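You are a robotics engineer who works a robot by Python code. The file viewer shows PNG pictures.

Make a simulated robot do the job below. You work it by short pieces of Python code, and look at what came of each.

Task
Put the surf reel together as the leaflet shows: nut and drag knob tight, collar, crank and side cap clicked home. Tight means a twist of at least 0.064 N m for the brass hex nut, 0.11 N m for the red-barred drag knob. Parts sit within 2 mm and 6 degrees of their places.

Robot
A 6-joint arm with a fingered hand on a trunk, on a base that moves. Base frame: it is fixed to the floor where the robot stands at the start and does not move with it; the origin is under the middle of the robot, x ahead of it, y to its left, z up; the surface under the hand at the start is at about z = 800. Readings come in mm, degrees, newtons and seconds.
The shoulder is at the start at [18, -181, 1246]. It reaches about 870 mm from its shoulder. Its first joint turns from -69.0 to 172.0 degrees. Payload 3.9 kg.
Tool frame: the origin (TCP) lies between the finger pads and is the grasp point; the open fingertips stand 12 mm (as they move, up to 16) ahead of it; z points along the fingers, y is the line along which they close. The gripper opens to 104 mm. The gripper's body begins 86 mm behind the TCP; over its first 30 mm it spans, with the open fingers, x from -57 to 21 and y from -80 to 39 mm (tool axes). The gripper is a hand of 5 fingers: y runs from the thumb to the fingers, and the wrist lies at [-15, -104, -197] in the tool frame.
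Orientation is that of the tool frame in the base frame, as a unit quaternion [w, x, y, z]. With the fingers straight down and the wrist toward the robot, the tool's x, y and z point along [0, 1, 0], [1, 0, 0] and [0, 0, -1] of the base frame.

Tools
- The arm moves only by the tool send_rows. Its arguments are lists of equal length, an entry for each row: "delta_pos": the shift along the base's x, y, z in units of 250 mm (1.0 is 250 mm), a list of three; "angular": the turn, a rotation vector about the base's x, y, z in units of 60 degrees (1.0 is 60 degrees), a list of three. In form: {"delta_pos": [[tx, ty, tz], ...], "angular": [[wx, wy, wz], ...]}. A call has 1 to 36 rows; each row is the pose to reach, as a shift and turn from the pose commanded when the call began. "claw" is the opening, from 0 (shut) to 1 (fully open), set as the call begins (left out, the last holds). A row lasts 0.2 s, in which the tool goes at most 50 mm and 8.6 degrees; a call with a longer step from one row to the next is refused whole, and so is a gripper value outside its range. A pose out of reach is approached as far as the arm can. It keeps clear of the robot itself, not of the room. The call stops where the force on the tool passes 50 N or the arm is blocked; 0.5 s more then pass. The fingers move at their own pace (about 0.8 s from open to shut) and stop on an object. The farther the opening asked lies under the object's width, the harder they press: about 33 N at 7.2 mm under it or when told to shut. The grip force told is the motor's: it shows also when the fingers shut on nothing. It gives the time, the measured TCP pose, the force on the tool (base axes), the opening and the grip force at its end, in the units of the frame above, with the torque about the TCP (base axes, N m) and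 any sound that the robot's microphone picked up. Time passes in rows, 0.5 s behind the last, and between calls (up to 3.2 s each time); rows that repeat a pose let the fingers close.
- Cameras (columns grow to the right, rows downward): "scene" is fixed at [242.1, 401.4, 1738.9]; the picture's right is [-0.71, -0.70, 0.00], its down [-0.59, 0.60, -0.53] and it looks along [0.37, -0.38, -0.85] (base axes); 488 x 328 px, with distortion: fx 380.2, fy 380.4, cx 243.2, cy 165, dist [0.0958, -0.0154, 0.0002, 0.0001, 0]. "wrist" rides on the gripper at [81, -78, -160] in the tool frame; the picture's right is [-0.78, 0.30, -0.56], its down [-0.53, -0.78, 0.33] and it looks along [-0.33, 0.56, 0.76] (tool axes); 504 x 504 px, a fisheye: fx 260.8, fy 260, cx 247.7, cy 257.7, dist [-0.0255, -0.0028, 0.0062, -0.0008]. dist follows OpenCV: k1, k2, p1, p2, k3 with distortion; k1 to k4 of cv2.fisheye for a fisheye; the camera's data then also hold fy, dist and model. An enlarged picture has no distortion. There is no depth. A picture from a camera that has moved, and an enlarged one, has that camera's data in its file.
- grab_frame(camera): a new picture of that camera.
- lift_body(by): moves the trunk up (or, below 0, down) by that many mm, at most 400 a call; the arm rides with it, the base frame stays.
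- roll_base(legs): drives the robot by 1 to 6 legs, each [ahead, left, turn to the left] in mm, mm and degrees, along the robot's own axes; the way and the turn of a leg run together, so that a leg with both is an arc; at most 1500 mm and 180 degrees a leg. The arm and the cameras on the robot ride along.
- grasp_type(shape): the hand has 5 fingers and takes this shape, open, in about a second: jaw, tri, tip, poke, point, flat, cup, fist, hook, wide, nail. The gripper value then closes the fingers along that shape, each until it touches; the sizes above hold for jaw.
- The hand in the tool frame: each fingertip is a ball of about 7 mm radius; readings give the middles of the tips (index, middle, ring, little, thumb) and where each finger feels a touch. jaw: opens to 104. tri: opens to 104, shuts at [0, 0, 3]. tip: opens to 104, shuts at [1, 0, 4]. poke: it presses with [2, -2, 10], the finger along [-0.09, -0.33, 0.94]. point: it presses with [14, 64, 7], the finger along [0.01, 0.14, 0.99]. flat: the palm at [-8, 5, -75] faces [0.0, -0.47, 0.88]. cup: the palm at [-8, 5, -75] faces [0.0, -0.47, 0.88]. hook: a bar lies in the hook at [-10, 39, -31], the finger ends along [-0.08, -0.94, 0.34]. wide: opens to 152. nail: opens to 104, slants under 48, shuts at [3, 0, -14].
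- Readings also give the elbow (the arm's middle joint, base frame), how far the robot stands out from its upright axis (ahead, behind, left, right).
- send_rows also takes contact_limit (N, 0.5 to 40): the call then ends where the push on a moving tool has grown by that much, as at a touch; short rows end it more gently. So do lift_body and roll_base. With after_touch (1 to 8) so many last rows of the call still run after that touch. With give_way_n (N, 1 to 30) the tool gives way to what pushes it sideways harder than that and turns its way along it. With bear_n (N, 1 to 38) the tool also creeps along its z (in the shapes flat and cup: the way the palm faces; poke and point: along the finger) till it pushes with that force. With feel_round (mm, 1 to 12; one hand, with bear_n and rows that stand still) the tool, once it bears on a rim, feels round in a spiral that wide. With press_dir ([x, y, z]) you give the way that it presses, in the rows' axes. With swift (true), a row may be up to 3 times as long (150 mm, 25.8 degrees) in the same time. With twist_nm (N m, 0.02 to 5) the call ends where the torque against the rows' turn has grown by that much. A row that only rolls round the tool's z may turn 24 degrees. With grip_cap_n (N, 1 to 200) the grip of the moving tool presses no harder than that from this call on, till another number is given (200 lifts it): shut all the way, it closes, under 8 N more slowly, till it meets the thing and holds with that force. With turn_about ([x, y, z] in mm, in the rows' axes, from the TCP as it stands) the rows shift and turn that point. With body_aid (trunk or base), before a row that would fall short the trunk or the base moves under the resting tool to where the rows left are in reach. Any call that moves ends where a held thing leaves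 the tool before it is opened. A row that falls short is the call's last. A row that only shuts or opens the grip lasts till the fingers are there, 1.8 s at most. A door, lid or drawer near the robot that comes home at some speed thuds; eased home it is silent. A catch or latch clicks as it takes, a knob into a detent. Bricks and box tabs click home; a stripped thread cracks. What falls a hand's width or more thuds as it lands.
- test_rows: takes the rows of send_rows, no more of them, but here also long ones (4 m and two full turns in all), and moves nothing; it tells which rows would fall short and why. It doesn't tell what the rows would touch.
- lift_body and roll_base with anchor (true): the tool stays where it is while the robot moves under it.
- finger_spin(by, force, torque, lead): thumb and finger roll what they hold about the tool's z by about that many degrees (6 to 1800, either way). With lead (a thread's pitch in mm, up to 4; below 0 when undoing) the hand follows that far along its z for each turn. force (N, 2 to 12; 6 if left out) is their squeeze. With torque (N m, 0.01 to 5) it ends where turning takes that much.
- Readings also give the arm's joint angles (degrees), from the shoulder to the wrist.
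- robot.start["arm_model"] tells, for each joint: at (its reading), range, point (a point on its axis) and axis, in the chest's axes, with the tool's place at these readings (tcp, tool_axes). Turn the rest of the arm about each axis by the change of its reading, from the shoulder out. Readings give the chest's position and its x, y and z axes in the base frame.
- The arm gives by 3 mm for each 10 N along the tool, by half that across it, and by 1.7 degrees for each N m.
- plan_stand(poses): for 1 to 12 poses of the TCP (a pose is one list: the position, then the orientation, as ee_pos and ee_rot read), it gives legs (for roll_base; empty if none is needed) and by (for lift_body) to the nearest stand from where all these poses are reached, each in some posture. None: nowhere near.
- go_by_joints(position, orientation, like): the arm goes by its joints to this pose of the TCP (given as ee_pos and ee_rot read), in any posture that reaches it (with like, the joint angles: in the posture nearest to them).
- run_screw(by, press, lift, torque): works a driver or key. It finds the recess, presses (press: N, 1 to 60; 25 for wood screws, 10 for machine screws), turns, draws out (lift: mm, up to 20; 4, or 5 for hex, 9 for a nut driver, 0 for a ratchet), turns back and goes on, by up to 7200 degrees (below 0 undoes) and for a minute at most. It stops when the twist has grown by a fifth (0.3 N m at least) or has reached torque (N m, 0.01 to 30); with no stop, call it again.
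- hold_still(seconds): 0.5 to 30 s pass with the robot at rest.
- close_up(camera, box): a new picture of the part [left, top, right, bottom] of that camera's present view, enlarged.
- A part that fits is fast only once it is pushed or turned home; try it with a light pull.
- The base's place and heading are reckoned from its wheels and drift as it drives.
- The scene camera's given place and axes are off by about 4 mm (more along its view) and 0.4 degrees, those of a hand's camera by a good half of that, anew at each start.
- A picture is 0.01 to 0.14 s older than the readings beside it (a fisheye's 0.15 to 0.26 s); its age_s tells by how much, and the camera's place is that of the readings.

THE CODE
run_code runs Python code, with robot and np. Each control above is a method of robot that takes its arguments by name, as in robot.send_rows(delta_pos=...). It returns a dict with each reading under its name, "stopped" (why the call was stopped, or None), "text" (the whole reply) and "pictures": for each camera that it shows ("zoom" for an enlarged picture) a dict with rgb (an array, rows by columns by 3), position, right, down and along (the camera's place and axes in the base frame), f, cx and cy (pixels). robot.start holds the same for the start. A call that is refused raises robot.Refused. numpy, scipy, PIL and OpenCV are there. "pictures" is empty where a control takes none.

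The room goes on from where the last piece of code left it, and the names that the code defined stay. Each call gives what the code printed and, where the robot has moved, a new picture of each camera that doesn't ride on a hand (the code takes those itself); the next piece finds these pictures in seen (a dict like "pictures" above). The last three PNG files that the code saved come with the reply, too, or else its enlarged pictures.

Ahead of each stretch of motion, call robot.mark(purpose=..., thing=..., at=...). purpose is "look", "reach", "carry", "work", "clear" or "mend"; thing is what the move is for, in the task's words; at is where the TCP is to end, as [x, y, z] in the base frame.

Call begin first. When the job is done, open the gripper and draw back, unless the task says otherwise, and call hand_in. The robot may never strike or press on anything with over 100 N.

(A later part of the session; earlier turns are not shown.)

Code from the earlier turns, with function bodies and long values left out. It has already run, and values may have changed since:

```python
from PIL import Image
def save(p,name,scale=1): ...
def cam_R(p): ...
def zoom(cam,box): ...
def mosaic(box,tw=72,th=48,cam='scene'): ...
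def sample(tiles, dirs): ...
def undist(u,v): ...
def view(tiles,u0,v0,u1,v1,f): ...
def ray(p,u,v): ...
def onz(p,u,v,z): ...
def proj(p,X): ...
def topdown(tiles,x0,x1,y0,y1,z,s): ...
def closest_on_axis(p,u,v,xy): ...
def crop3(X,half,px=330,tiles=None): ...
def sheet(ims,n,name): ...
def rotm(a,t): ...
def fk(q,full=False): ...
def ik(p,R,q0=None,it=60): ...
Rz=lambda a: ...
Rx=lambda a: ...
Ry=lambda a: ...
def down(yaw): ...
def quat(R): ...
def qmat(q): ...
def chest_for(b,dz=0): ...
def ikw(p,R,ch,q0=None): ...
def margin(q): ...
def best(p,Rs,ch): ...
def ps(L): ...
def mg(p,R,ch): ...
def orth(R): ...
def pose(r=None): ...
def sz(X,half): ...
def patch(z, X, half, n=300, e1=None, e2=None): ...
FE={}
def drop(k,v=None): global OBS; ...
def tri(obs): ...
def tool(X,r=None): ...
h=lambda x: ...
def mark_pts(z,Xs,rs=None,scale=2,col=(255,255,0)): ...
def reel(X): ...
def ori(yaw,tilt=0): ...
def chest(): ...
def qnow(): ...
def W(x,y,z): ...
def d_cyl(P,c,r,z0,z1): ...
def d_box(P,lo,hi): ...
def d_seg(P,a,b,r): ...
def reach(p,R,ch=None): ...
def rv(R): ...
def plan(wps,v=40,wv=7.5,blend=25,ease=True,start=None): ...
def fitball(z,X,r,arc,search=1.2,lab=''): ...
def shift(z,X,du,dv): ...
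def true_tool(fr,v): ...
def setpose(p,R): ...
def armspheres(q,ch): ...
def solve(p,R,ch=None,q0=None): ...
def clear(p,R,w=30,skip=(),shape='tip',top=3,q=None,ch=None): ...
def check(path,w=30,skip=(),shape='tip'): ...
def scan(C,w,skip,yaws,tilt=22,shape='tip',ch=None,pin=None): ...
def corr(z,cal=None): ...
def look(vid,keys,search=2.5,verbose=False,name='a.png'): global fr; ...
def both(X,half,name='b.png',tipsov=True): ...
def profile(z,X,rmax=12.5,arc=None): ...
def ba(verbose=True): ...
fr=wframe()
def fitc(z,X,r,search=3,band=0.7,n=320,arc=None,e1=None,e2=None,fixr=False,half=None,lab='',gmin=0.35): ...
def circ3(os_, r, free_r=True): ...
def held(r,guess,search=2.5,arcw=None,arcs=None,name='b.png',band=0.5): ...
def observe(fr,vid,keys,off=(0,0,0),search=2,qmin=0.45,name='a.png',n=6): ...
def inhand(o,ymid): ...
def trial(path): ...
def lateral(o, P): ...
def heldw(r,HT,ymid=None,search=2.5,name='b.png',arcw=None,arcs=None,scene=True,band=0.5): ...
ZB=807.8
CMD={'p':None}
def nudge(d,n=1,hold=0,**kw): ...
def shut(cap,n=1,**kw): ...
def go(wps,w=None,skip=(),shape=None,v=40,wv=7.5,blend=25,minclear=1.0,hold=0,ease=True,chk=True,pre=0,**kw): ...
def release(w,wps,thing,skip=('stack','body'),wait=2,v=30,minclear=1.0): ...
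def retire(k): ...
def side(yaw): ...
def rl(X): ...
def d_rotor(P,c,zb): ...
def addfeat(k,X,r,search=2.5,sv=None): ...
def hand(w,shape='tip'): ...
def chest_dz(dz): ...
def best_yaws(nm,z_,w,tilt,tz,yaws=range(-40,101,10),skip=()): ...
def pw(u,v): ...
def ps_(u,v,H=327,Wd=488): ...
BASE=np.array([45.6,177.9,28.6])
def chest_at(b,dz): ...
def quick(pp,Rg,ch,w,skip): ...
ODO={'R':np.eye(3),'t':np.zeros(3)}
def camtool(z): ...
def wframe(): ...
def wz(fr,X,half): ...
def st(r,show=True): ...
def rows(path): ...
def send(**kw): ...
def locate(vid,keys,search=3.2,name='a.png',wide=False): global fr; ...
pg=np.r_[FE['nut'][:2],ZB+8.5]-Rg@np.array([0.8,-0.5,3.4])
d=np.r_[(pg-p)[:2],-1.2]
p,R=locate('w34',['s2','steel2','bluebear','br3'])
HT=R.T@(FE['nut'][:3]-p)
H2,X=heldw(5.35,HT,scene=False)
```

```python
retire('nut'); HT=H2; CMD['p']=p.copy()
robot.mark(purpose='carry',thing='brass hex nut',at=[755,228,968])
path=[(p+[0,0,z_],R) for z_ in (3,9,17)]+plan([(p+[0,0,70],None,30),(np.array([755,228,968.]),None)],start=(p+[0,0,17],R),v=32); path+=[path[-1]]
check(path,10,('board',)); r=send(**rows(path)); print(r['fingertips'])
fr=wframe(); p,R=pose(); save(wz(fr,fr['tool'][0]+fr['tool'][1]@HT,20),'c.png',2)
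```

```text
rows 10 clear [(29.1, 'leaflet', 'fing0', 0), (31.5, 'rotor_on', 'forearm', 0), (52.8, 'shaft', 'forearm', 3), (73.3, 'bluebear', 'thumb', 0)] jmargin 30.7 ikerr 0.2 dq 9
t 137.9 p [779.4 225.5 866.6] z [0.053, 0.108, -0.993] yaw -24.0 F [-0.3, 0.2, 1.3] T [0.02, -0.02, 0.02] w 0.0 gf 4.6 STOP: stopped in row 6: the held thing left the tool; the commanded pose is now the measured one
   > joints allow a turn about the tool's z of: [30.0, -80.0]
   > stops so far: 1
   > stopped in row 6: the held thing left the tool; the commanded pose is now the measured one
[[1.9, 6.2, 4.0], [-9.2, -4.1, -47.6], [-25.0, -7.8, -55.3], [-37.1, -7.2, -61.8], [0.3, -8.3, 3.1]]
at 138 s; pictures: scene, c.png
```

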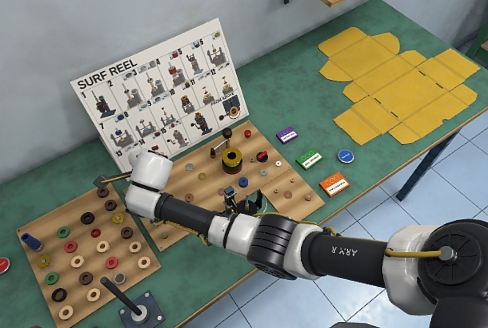

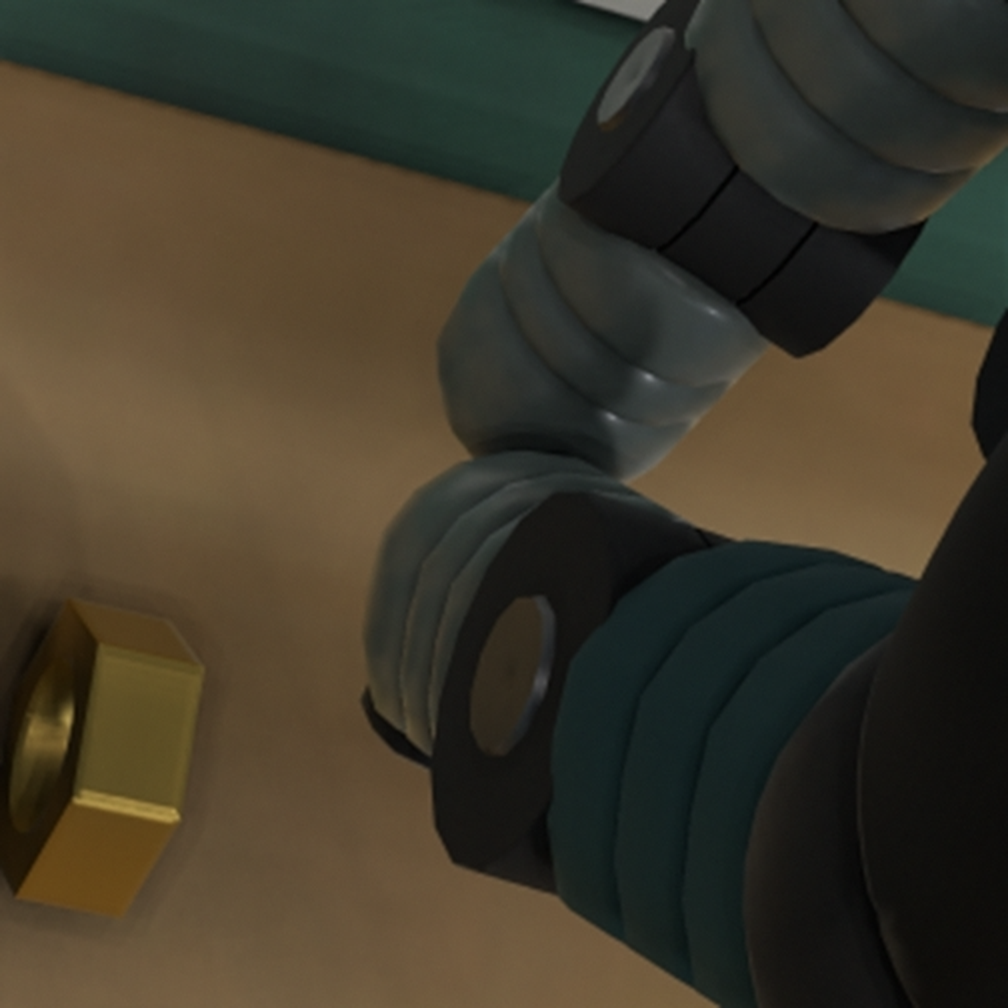

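```python
p,R=locate('w35',['s2','steel2','bluebear','br3','s3','br1']); X0=np.array([786,236,ZB+16]); zn=wz(fr,X0-[0,0,8],24); save(zn,'b.png',2)
Image.fromarray(patch(zn,X0,20,800)).save('c.png')
```

```text
s2(-0.1,2.8 r1.98 q0.2 REJ) steel2(1.8,4.3 r11.18 q0.7 REJ) bluebear(3.0,1.8 r5.71 q1.0) br3(-1.2,-3.0 r11.95 q0.0 REJ) s3(2.0,2.9 r2.16 q0.2 REJ) br1(1.6,-0.4 r11.65 q0.0 REJ)
read [779.4 225.5 866.6] cam [779.8  225.14 866.77] cmd [779.4 225.5 866.6] TRUE [777.04 223.65 867.32] +- [0.26 0.26 0.81] rot mrad [-0.19  0.64  0.88] maxres 0.06
at 138 s; pictures: a.png, b.png, c.png
```

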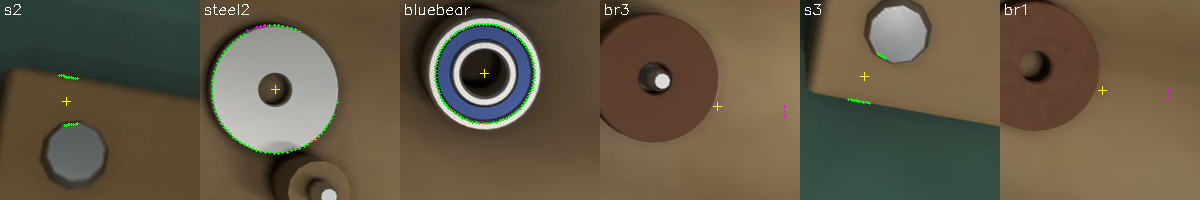

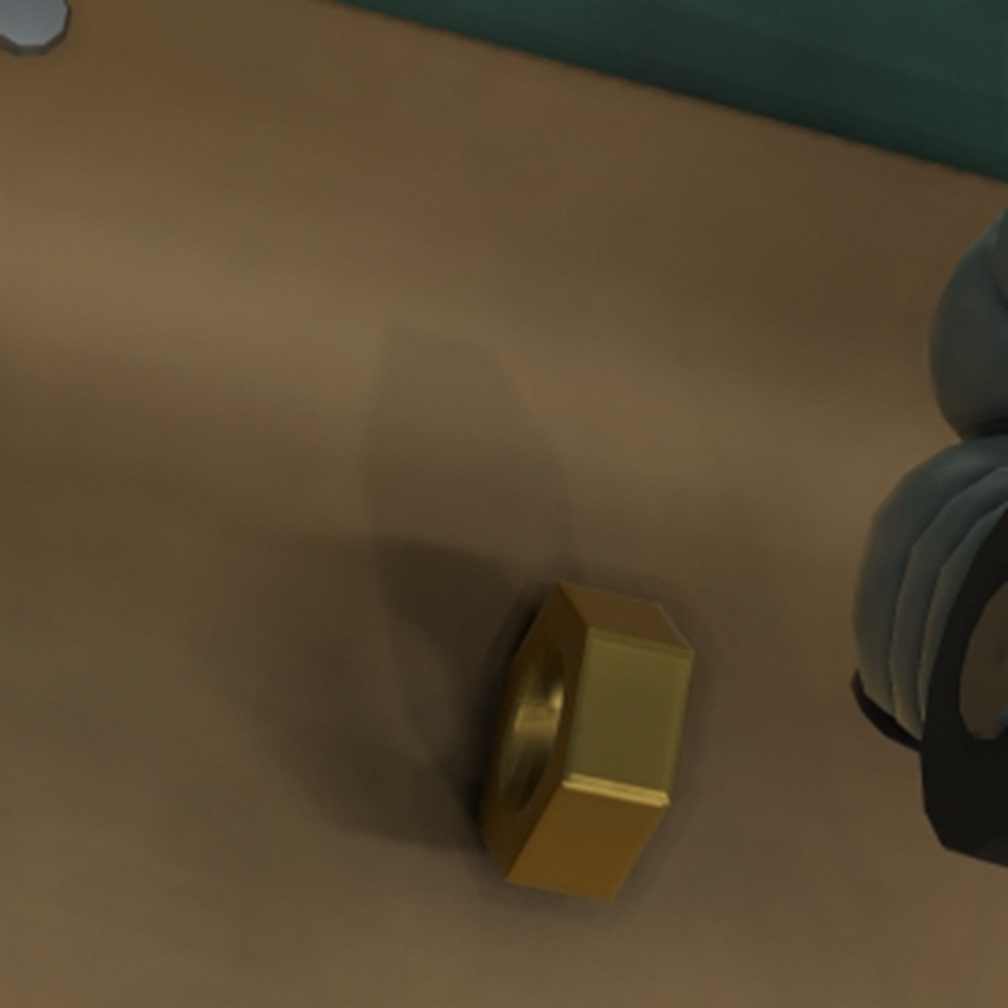

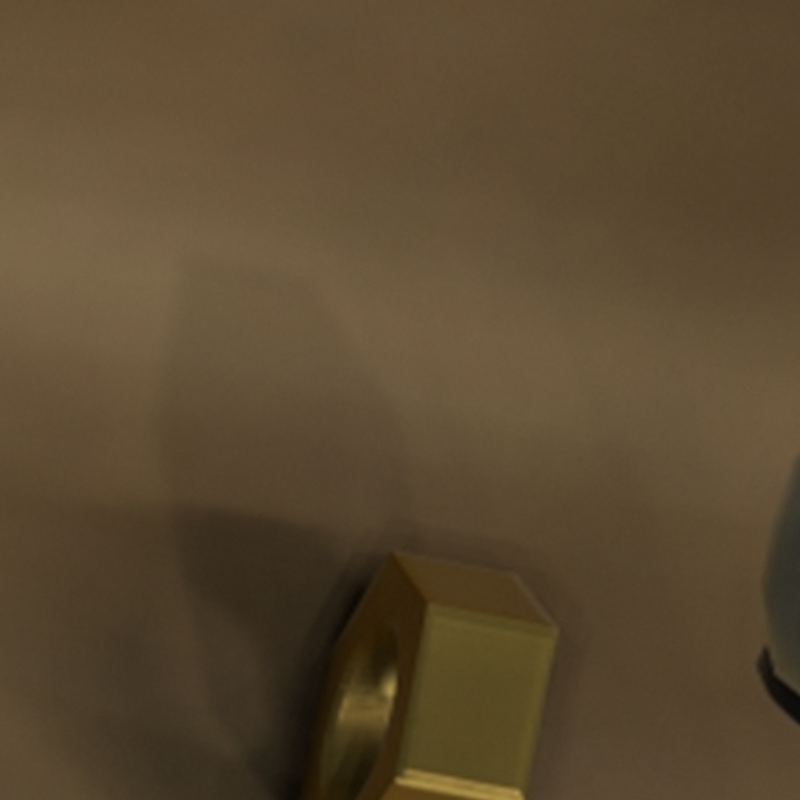

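```python
robot.mark(purpose='mend',thing='brass hex nut',at=[779,226,867])
r=st(robot.hold_still(seconds=0.5)); CMD['p']=np.array(r['ee_pos'])
p,R=locate('w35',['s2','steel2','bluebear','br3','s3','br1']); X0=np.array([778,232,ZB+16]); zn=wz(fr,X0-[0,0,8],26)
Image.fromarray(patch(zn,X0,20,800)).save('c.png')
```

```text
t 138.4 p [778.1 224.9 865.9] z [0.05, 0.106, -0.993] yaw -24.1 F [-0.5, 0.0, 0.5] T [-0.02, -0.01, 0.0] w 0.0 gf 7.4  
   > mean force: [0.08, -0.13, 0.02]
   > stops so far: 1
s2(-1.5,-1.2 r2.44 q1.0) steel2(-1.7,-1.1 r11.77 q0.9) bluebear(-1.6,-0.8 r6.01 q1.0) br3(-1.3,-0.6 r11.99 q0.9) s3(-1.8,-0.8 r2.43 q1.0) br1(-1.7,-1.1 r12.08 q0.9)
read [778.1 224.9 865.9] cam [777.79 225.02 866.32] cmd [778.1 224.9 865.9] TRUE [779.32 225.92 866.04] +- [0.12 0.14 0.2 ] rot mrad [-1.18 -0.72  0.38] maxres 0.38
at 138 s; pictures: scene, a.png, c.png
```

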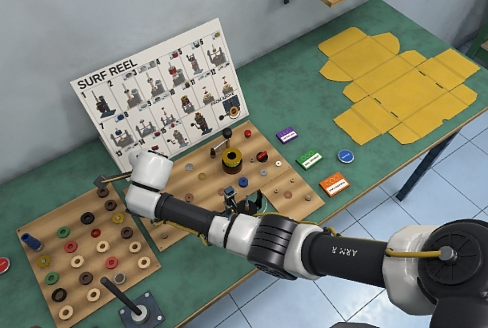

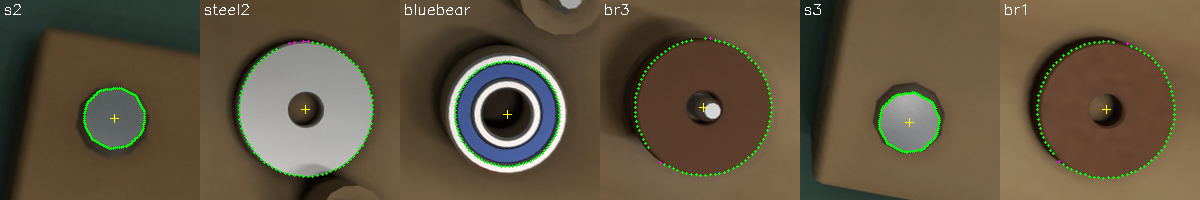

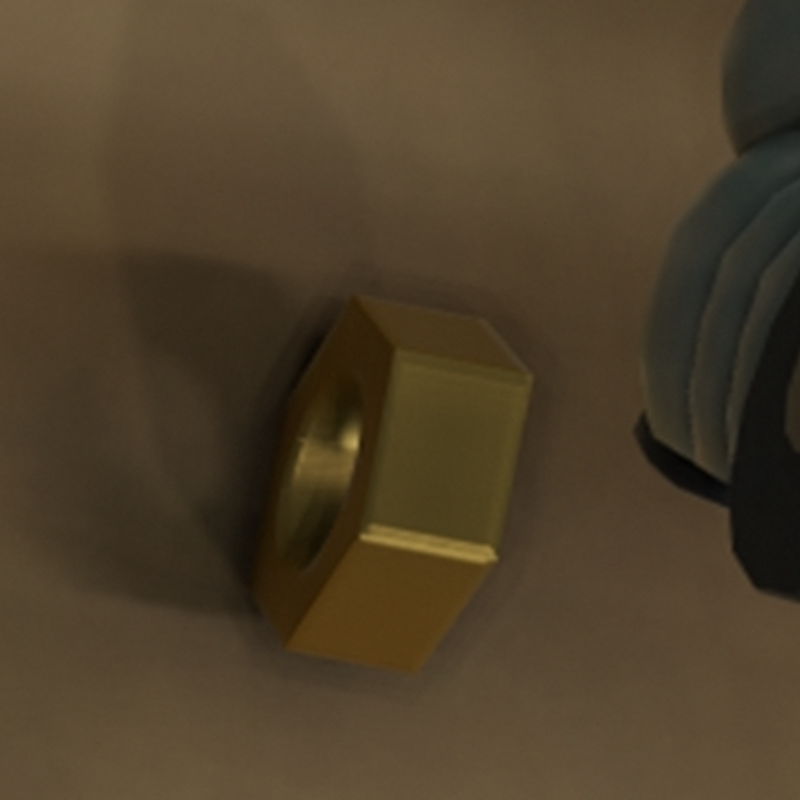

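```python
N=np.array([775.3,229.7,ZB+13]); ax=np.array([0.2,0.98,0]); th_=np.array([0.3,-6.5,3.1])
a=N+ax*18-R@th_; b=N+ax*4-R@th_
robot.mark(purpose='mend',thing='brass hex nut',at=b.round().tolist())
path=plan([(a+[0,0,22],None,10),(a,None)],v=16); path+=[(a+(b-a)*t,R) for t in (0.3,0.55,0.8,1.0,1.0)]
path+=plan([(b+[0,0,16],None,8),(b+[0,-14,40],None)],start=(b,R),v=16); path+=[path[-1]]*2
check(path,0); print(trial(path)); r=send(**rows(path))
```

```text
rows 17 clear [(4.6, 'board', 'thumb', 4), (28.4, 'rotor_on', 'forearm', 14), (30.7, 'leaflet', 'fing0', 4), (45.1, 'shaft', 'forearm', 14)] jmargin 27.0 ikerr 0.2 dq 6
every row is in reach
t 142.0 p [783.5 216.5 864.5] z [0.05, 0.106, -0.993] yaw -24.1 F [0.3, -0.1, -0.3] T [0.0, -0.03, -0.01] w 0.0 gf 7.0  
   > mean force: [-0.02, -0.29, 0.22]
   > joints allow a turn about the tool's z of: [30.0, -70.0]
   > stops so far: 1
at 142 s; pictures: scene
```

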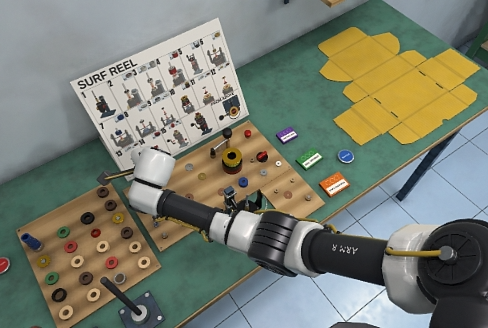

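```python
p,R=locate('w36',['s2','steel2','bluebear','br3','s3','br1']); X0=np.array([773,218,ZB+7]); zn=wz(fr,X0,30)
Image.fromarray(patch(zn,X0,25,800)).save('c.png')
```

```text
s2(-0.8,-1.9 r2.45 q1.0) steel2(-1.4,-2.2 r11.82 q0.9) bluebear(-1.6,-1.9 r6.06 q1.0) br3(-1.0,-2.1 r12.03 q0.9) s3(-2.3,-1.7 r2.45 q1.0) br1(-1.6,-3.1 r12.13 q0.9)
read [783.5 216.5 864.5] cam [781.72 214.94 864.17] cmd [780.53 215.34 863.74] TRUE [782.77 216.54 862.98] +- [0.13 0.14 0.22] rot mrad [-1.82 -1.98 -1.3 ] maxres 0.45
at 142 s; pictures: a.png, c.png
```

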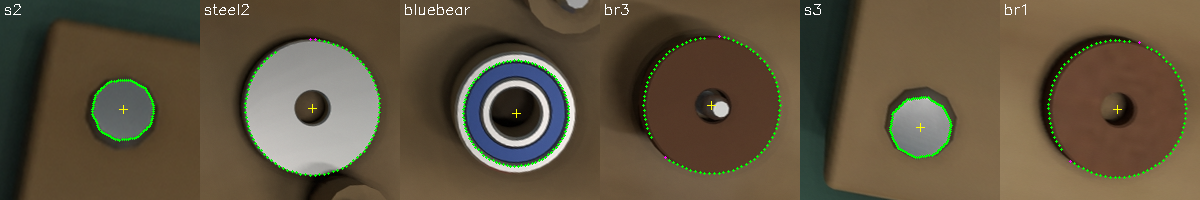

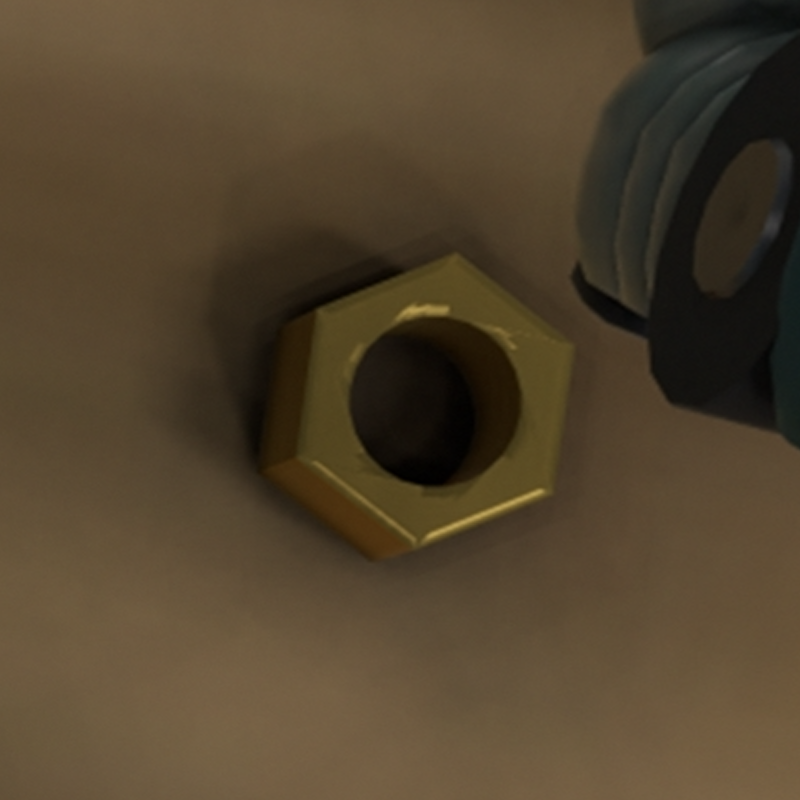

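```python
o=fitc(zn,[772.9,215.8,ZB+6.7],5.35,search=1.5); FE['nut'][:3]=o['C']; print(o['C'],o['r'],o['q'])
_hand2=hand
def hand(w,shape='tip'):
    C,r_,l=_hand2(w,'tip' if shape=='nail' else shape)
    if shape!='nail' or w>50: return C,r_,l
    k=[i for i in range(len(l)) if l[i] not in('thumb','fing0','prox0')]; H=[(C[i],r_[i],l[i]) for i in k]; a=w/2+7
    def cap(p,q,r0,r1,n,lab):
        for t in np.linspace(0,1,n): H.append((np.array(p)*(1-t)+np.array(q)*t,r0*(1-t)+r1*t,lab))
    D=(3,a+13.5,-20.5); Pp=(4,a*0.5+39,-42); IP=(1,-a-24,-21); M=(2,-(38+a*0.3),-48)
    cap((2.3,a,-14),D,7.3,8,3,'fing0'); cap(D,Pp,8,9,4,'fing0'); cap(Pp,(8,32,-78),9,11,4,'prox0')
    cap((1.5,-a-0.6,-15.5),IP,8.5,9.5,4,'thumb'); cap(IP,M,9.5,12,4,'thumb'); cap(M,(-3,-38,-72),12,17,3,'thumb')
    return np.array([h_[0] for h_ in H],float),np.array([h_[1] for h_ in H],float),[h_[2] for h_ in H]
NPIN=np.array([2.3,-0.3,-6.0])   # where the nails meet the surface
for y in (-38,-33,-28):
    Rg=ori(y,8); pg=np.r_[FE['nut'][:2],ZB]-Rg@NPIN; print(y,solve(pg-[0,0,3],Rg),clear(pg,Rg,28,('board',),'nail'))
```

```text
[772.97 215.67 814.5 ] 5.344024426163204 1.0
-38 (array([ 42.65,  10.08,  22.12, -30.94, -44.18,  82.63]), np.float64(0.031163733096762306)) [(23.1, 'leaflet', 'fing0'), (33.8, 'rotor_on', 'forearm'), (44.5, 'bluebear', 'thumb')]
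-33 (array([ 40.35,  10.74,  26.72, -26.87, -43.22,  75.16]), np.float64(0.10843601958713826)) [(21.3, 'leaflet', 'fing0'), (26.0, 'rotor_on', 'forearm'), (44.5, 'bluebear', 'thumb')]
-28 (array([ 38.74,  11.46,  29.99, -22.64, -41.95,  67.76]), np.float64(0.05901384021227461)) [(19.2, 'rotor_on', 'forearm'), (19.8, 'leaflet', 'fing0'), (45.1, 'bluebear', 'thumb')]
at 142 s; pictures: none, as the robot has not moved
```

```python
Rg=ori(-37,8); pg=np.r_[FE['nut'][:2],ZB]-Rg@NPIN
robot.mark(purpose='reach',thing='brass hex nut',at=pg.round().tolist())
p,R=pose(); r=st(robot.grasp_type(shape='nail')); setpose(p,R)
r=go([(pg+[0,0,40],Rg,15),(pg+[0,0,13],Rg)],w=27,v=14,wv=4,hold=2); print(r['fingertips'])
```

```text
t 142.9 p [783.6 216.5 864.5] z [0.05, 0.106, -0.993] yaw -24.1 F [-0.5, 0.0, -0.4] T [0.0, 0.01, 0.01] w 95.3 gf 0.1  
   > stops so far: 1
rows 9 clear [(13.6, 'board', 'fing0', 6), (28.9, 'rotor_on', 'forearm', 0), (29.7, 'leaflet', 'fing0', 6), (46.1, 'shaft', 'forearm', 0)] jmargin 29.8 ikerr 0.2 dq 5
t 145.2 p [773.  214.  815.3] z [0.087, 0.112, -0.99] yaw -37.0 F [0.3, -0.6, 0.5] T [0.05, -0.01, 0.02] w 27.8 gf 0.0  
   > mean force: [-0.01, 0.24, -0.1]
   > joints allow a turn about the tool's z of: [10.0, -80.0]
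   > stops so far: 1
   err [ 0.66 -0.34  0.76] [ 0.07 -0.17 -0.03]
[[2.2, 21.0, -14.3], [-9.1, -3.5, -46.9], [-24.9, -7.1, -55.7], [-36.7, -8.0, -61.7], [1.6, -22.1, -15.0]]
at 145 s; pictures: scene
```

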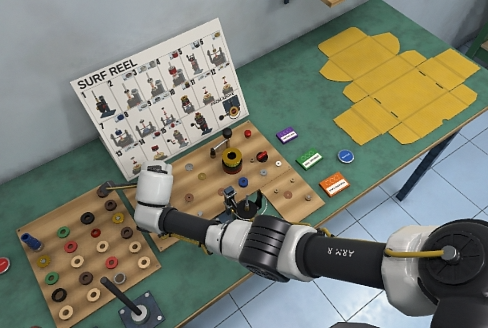

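```python
p,R=locate('w37',['nut','s2','steel2','bluebear','br3']); both(FE['nut'][:3]+[0,0,8],36); print(pg-p)
```

```text
nut(-0.8,-1.0 r5.38 q1.0) s2(-0.4,-0.8 r2.45 q1.0) steel2(-1.5,-1.2 r11.84 q0.8) bluebear(-1.6,-0.7 r6.07 q1.0) br3(-0.9,-0.9 r12.03 q0.9)
read [773.  214.  815.3] cam [771.96 213.86 815.14] cmd [770.1  213.14 815.3 ] TRUE [772.97 214.3  814.09] +- [0.08 0.11 0.21] rot mrad [-2.37  0.88 -1.03] maxres 0.37
[ -0.63   0.04 -12.55]
at 145 s; pictures: a.png, b.png
```

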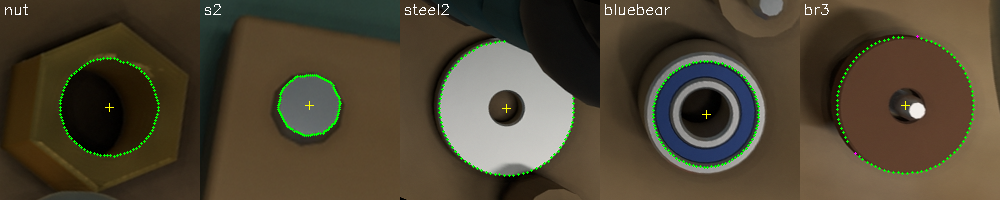

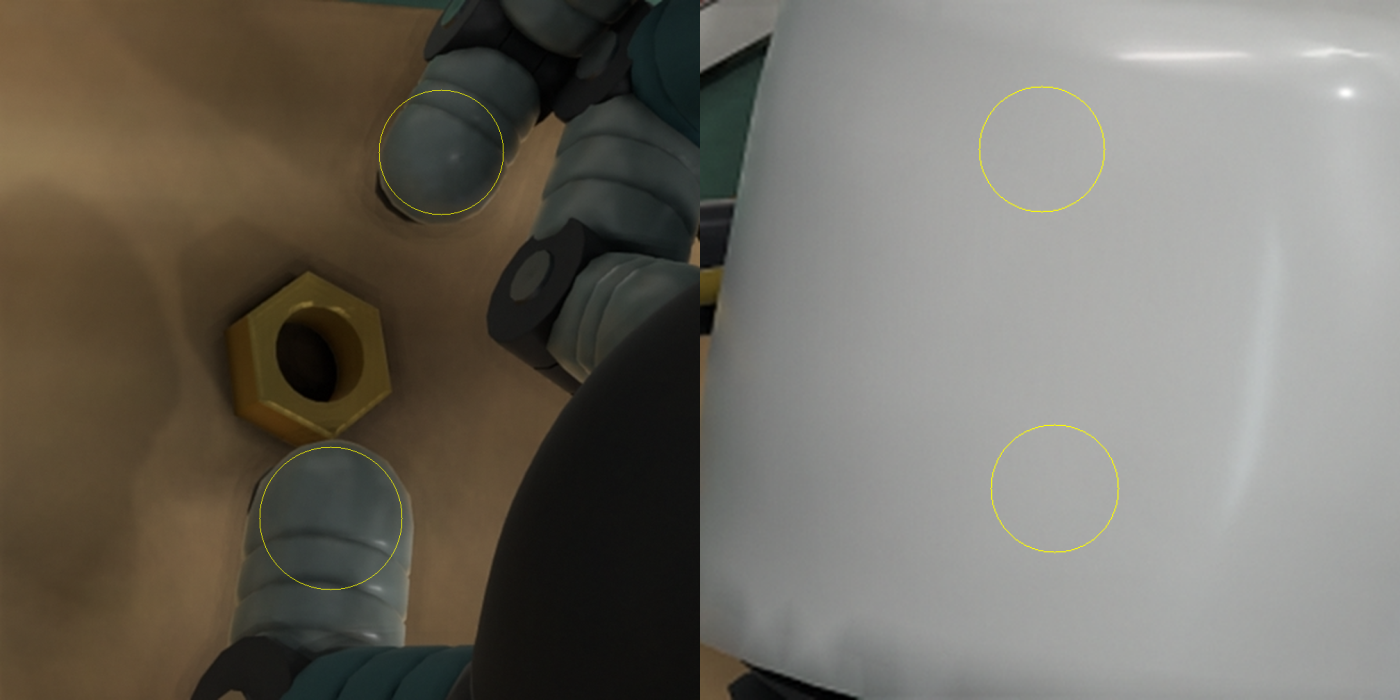

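```python
r=go([(pg+[0,0,-3],None)],v=4,skip=('board',),ease=False,contact_limit=3); print(r['fingertips'])
r=send(delta_pos=[[0,0,0]]*3,angular=[[0,0,0]]*3,bear_n=3,press_dir=[0,0,-1]); print(r['fingertips'])
r=shut(5,n=5,bear_n=3,press_dir=[0,0,-1])
```

```text
rows 4 clear [(21.3, 'leaflet', 'fing0', 3), (31.7, 'rotor_on', 'forearm', 0), (44.1, 'bluebear', 'thumb', 3), (46.8, 'br3', 'curl3', 3)] jmargin 21.3 ikerr 0.1 dq 9
t 146.8 p [770.7 214.9 802.5] z [0.088, 0.115, -0.99] yaw -37.0 F [-0.1, -1.0, 0.8] T [0.04, 0.06, 0.01] w 27.6 gf 0.1 STOP: stopped in row 4: the force on the tool changed by as much as was asked; the commanded pose now lies on the row's line, as far along as the tool got
   > touch: [-, -, -, -, [-1.8, -24.0, -7.4]]
   > joints allow a turn about the tool's z of: [10.0, -70.0]
   > stops so far: 1
   > stopped in row 4: the force on the tool changed by as much as was asked; the commanded pose now lies on the row's line, as far along as the tool got
   err [-1.64  0.56  3.96] [ 0.15 -0.1   0.12]
[[2.2, 21.0, -14.3], [-8.1, -4.9, -47.5], [-24.9, -7.1, -55.7], [-35.7, -7.6, -60.9], [1.7, -20.8, -15.4]]
t 147.8 p [772.1 214.5 799.4] z [0.086, 0.114, -0.99] yaw -37.1 F [-0.2, -0.4, 3.1] T [0.02, 0.06, -0.01] w 28.0 gf 0.0  
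   > mean force: [0.14, -0.25, 1.91]
   > touch: [-, -, -, -, [-2.4, -23.0, -8.2]]
   > joints allow a turn about the tool's z of: [10.0, -70.0]
   > stops so far: 1
[[2.2, 21.0, -14.3], [-8.1, -4.9, -47.5], [-24.9, -7.1, -55.7], [-35.7, -7.6, -60.9], [1.7, -20.8, -15.4]]
t 149.3 p [771.9 214.4 799.5] z [0.089, 0.116, -0.989] yaw -37.1 F [-0.1, 0.9, 2.8] T [0.01, -0.02, 0.0] w 11.9 gf 5.3  
   > mean force: [-0.37, 0.28, 2.87]
   > touch: [[2.3, 8.6, -10.5], -, -, -, [1.6, -8.4, -11.9]]
   > joints allow a turn about the tool's z of: [10.0, -70.0]
   > stops so far: 1
tips [3.5, 11.8, -13.3] [2.8, -14.9, -15.0]
at 149 s; pictures: scene
```

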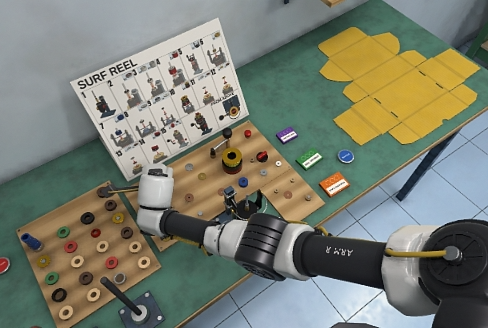

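```python
p,R=locate('w38',['s2','steel2','bluebear','br3']); HT=R.T@(FE['nut'][:3]-p); print(HT)
H2,X=heldw(5.35,HT,scene=False); print(X-FE['nut'][:3]); save(wz(fr,FE['nut'][:3],22),'c.png',2)
```

```text
s2(-1.2,-2.6 r2.45 q1.0) steel2(-1.8,-2.7 r11.80 q0.7) bluebear(-1.7,-2.4 r6.02 q1.0) br3(-1.2,-2.1 r11.99 q0.6)
read [771.9 214.4 799.5] cam [771.12 212.88 800.44] cmd [771.9 214.4 799.5] TRUE [772.6  215.19 800.08] +- [0.08 0.12 0.2 ] rot mrad [-2.25  1.41 -0.23] maxres 0.38
[  2.63   0.05 -14.19]
ymid -1.05 in hand [  2.37  -1.05 -13.13] r at that depth 5.39 q 0.83 OFF [ 272.97   94.59 -206.04]
[-0.94  0.58 -1.08]
at 149 s; pictures: a.png, b.png, c.png
```

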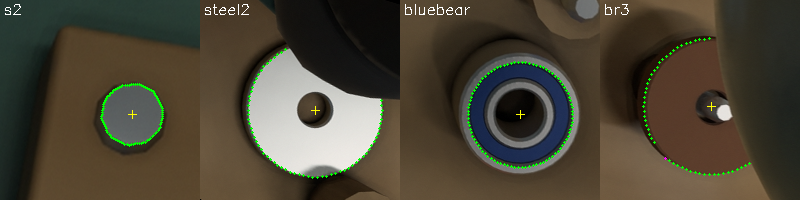

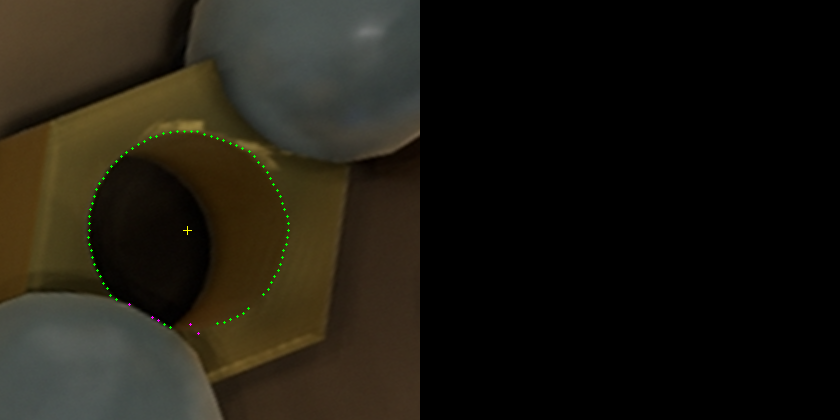

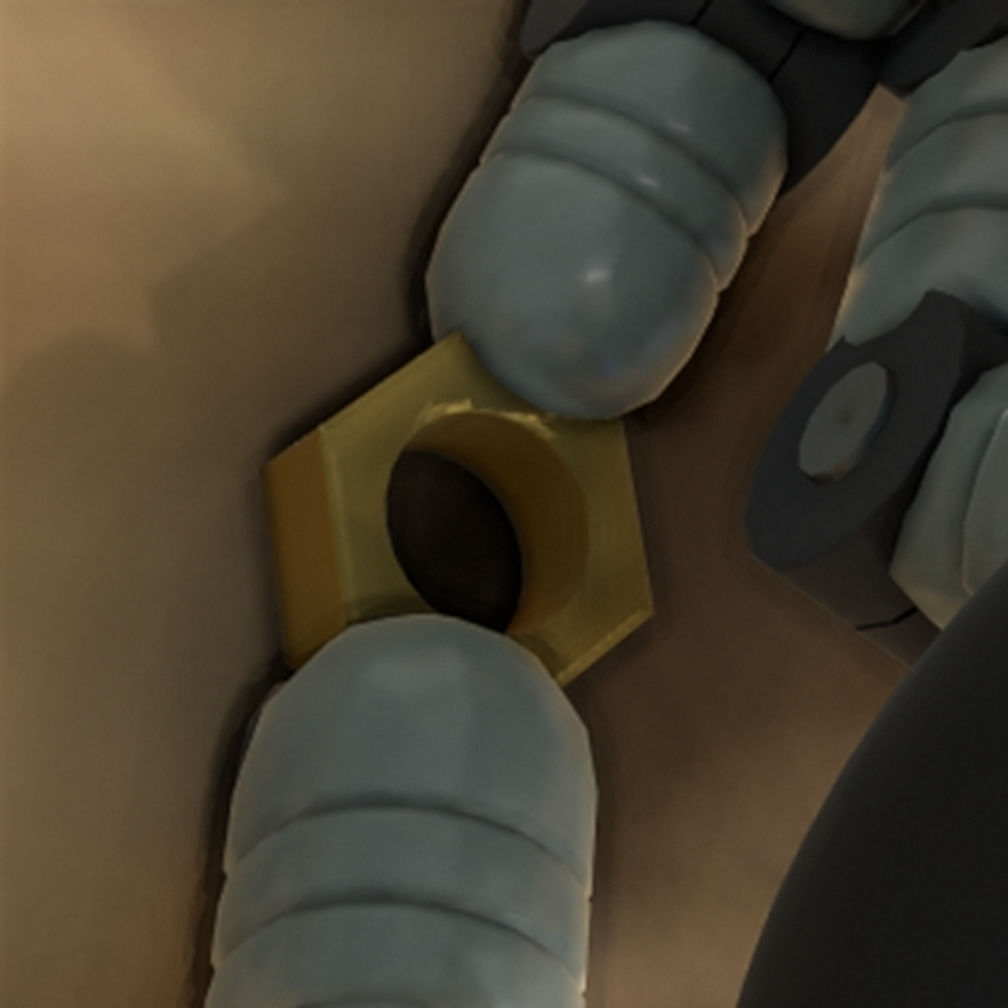

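```python
HT=H2; CMD['p']=p.copy(); p1=np.array([745,222,978.])
print([clear(p1-[0,dy,0],R,12,shape='nail',ch=chest_at(BASE+[0,120-dy,0],-20),top=1)[0] for dy in (0,30,60,90,120)])
robot.mark(purpose='carry',thing='brass hex nut',at=p1.tolist())
path=[(p+[0,0,z_],R) for z_ in (4,12,20)]+plan([(p+[0,0,70],None,30),(p1,None)],start=(p+[0,0,20],R),v=30); path+=[path[-1]]
check(path,12,('board',),'nail'); print(trial(path)); r=send(**rows(path)); print(r['fingertips'])
fr=wframe(); save(wz(fr,fr['tool'][0]+fr['tool'][1]@HT,20),'c.png',2)
```

```text
[(49.1, 'rotor_on', 'forearm'), (37.4, 'rotor_on', 'forearm'), (31.4, 'rotor_on', 'forearm'), (23.8, 'shaft', 'forearm'), (21.7, 'shaft', 'forearm')]
rows 11 clear [(26.1, 'leaflet', 'fing0', 0), (32.5, 'rotor_on', 'forearm', 2), (48.9, 'br3', 'curl3', 0), (51.8, 'bluebear', 'thumb', 0)] jmargin 22.7 ikerr 0.2 dq 10
every row is in reach
t 151.8 p [741.8 221.8 978. ] z [0.089, 0.116, -0.989] yaw -37.1 F [-0.5, -0.2, 0.9] T [0.03, -0.01, 0.02] w 11.4 gf 5.3  
   > touch: [[1.7, 6.5, -10.7], -, -, -, [0.8, -9.0, -12.0]]
   > joints allow a turn about the tool's z of: [70.0, -140.0]
   > stops so far: 1
[[3.3, 12.0, -13.0], [-8.1, -2.6, -57.4], [-25.0, -5.8, -63.0], [-36.2, -5.9, -69.4], [2.8, -14.9, -15.0]]
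at 152 s; pictures: scene, c.png
```

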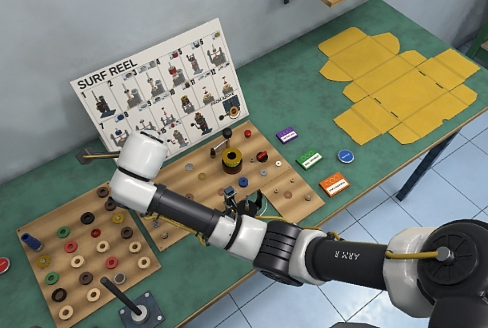

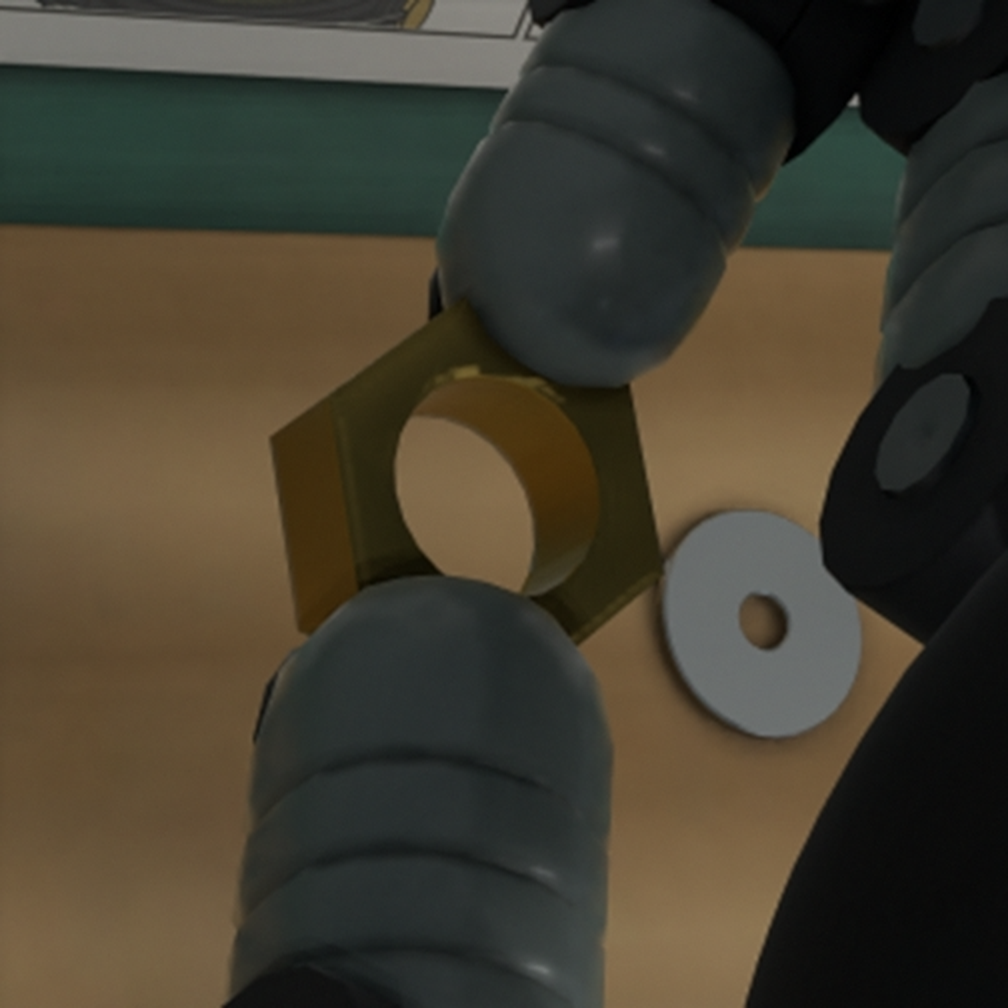

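```python
Rr=ori(15,8); ph=FE['top'][:3]+[0,0,7+5]-Rr@HT
robot.mark(purpose='carry',thing='brass hex nut',at=ph.round().tolist())
r=st(robot.lift_body(by=20))
d=Rz(-28.7)@[0,-120,0]; r=st(robot.roll_base(legs=[[float(d[0]),float(d[1]),0.0]])); print(r['robot x, y, heading'],r['chest position'],r['trunk travel left (down, up)'])
p,R=pose(); CMD['p']=p.copy()
r=go([(np.r_[ph[:2]+[90,-5],ph[2]+12],ori(5,8),50),(np.r_[ph[:2]+[8,0],ph[2]+6],Rr,8),(ph,Rr)],v=32,hold=2)
```

```text
t 152.8 p [743.  221.9 996.4] z [0.085, 0.116, -0.99] yaw -37.1 F [-0.1, 0.2, 0.6] T [0.03, -0.01, 0.02] w 11.4 gf 5.0  
   > touch: [[2.1, 7.3, -10.9], -, -, -, [2.1, -8.9, -11.7]]
   > stops so far: 1
t 154.9 p [743.7 103.3 998.7] z [0.085, 0.116, -0.99] yaw -37.1 F [-0.3, -0.1, 0.1] T [-0.02, 0.02, 0.0] w 11.4 gf 4.6  
   > touch: [[2.0, 7.5, -11.4], -, -, -, [1.2, -9.3, -12.1]]
   > stops so far: 1
[48.6, 177.8, 28.7] [23.6, 158.8, 1348.9] [-452.0, 6.0]
rows 12 clear [(8.5, 'shaft', 'thumb', 9), (38.2, 'rotor_on', 'thumb', 9), (79.0, 'stack', 'fing0', 9), (101.6, 'post', 'thumb', 5)] jmargin 6.3 ikerr 0.2 dq 10
t 158.1 p [ 500.6  119.3 1017.2] z [-0.028, 0.137, -0.99] yaw 14.9 F [0.6, -0.7, -0.6] T [-0.01, 0.01, -0.05] w 11.7 gf 5.3  
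   > mean force: [0.22, 0.0, -0.03]
   > touch: [[1.0, 7.0, -10.4], -, -, -, [2.0, -8.3, -12.7]]
   > joints allow a turn about the tool's z of: [20.0, -120.0]
   > stops so far: 1
   err [ 0.38 -2.12 -0.92] [ 0.16 -0.45 -0.13]
at 158 s; pictures: scene
```

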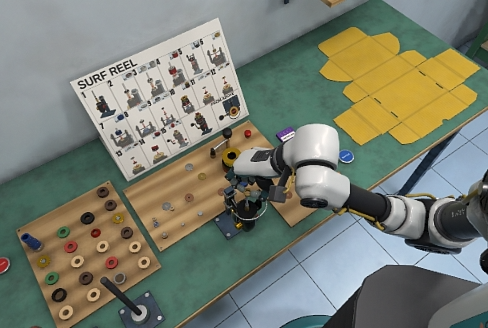

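```python
p,R=locate('w39',['s2','steel2','bluebear','br3','s3','br1'],search=5,wide=True)
H2,X=heldw(5.35,HT,search=3); both(X-[0,0,15],50,'c.png')
```

```text
s2(1.2,-0.5 r2.42 q0.8) steel2(0.6,-0.5 r11.91 q0.8) bluebear(0.5,-0.5 r5.89 q0.8) br3(0.4,-0.4 r12.02 q0.9) s3(0.7,-0.3 r2.88 q1.0) br1(-2.8,-0.6 r12.22 q0.2 REJ)
read [ 500.6  119.3 1017.2] cam [ 500.23  119.46 1017.23] cmd [ 500.22  121.42 1018.12] TRUE [ 500.28  119.66 1017.25] +- [0.44 0.48 0.52] rot mrad [-0.19  1.28  1.7 ] maxres 0.18
ymid -1.25 in hand [  2.92  -1.25 -13.46] r at that depth 5.41 q 0.56 OFF [-0.36 -1.35 11.52]
  scene at that height OFF [-2.26  1.17 11.52] q 0.57 r 5.05 | triangulated [-0.91 -0.45 10.52] gap 1.39 tilt [-101.92   39.82]
at 158 s; pictures: a.png, b.png, c.png
```

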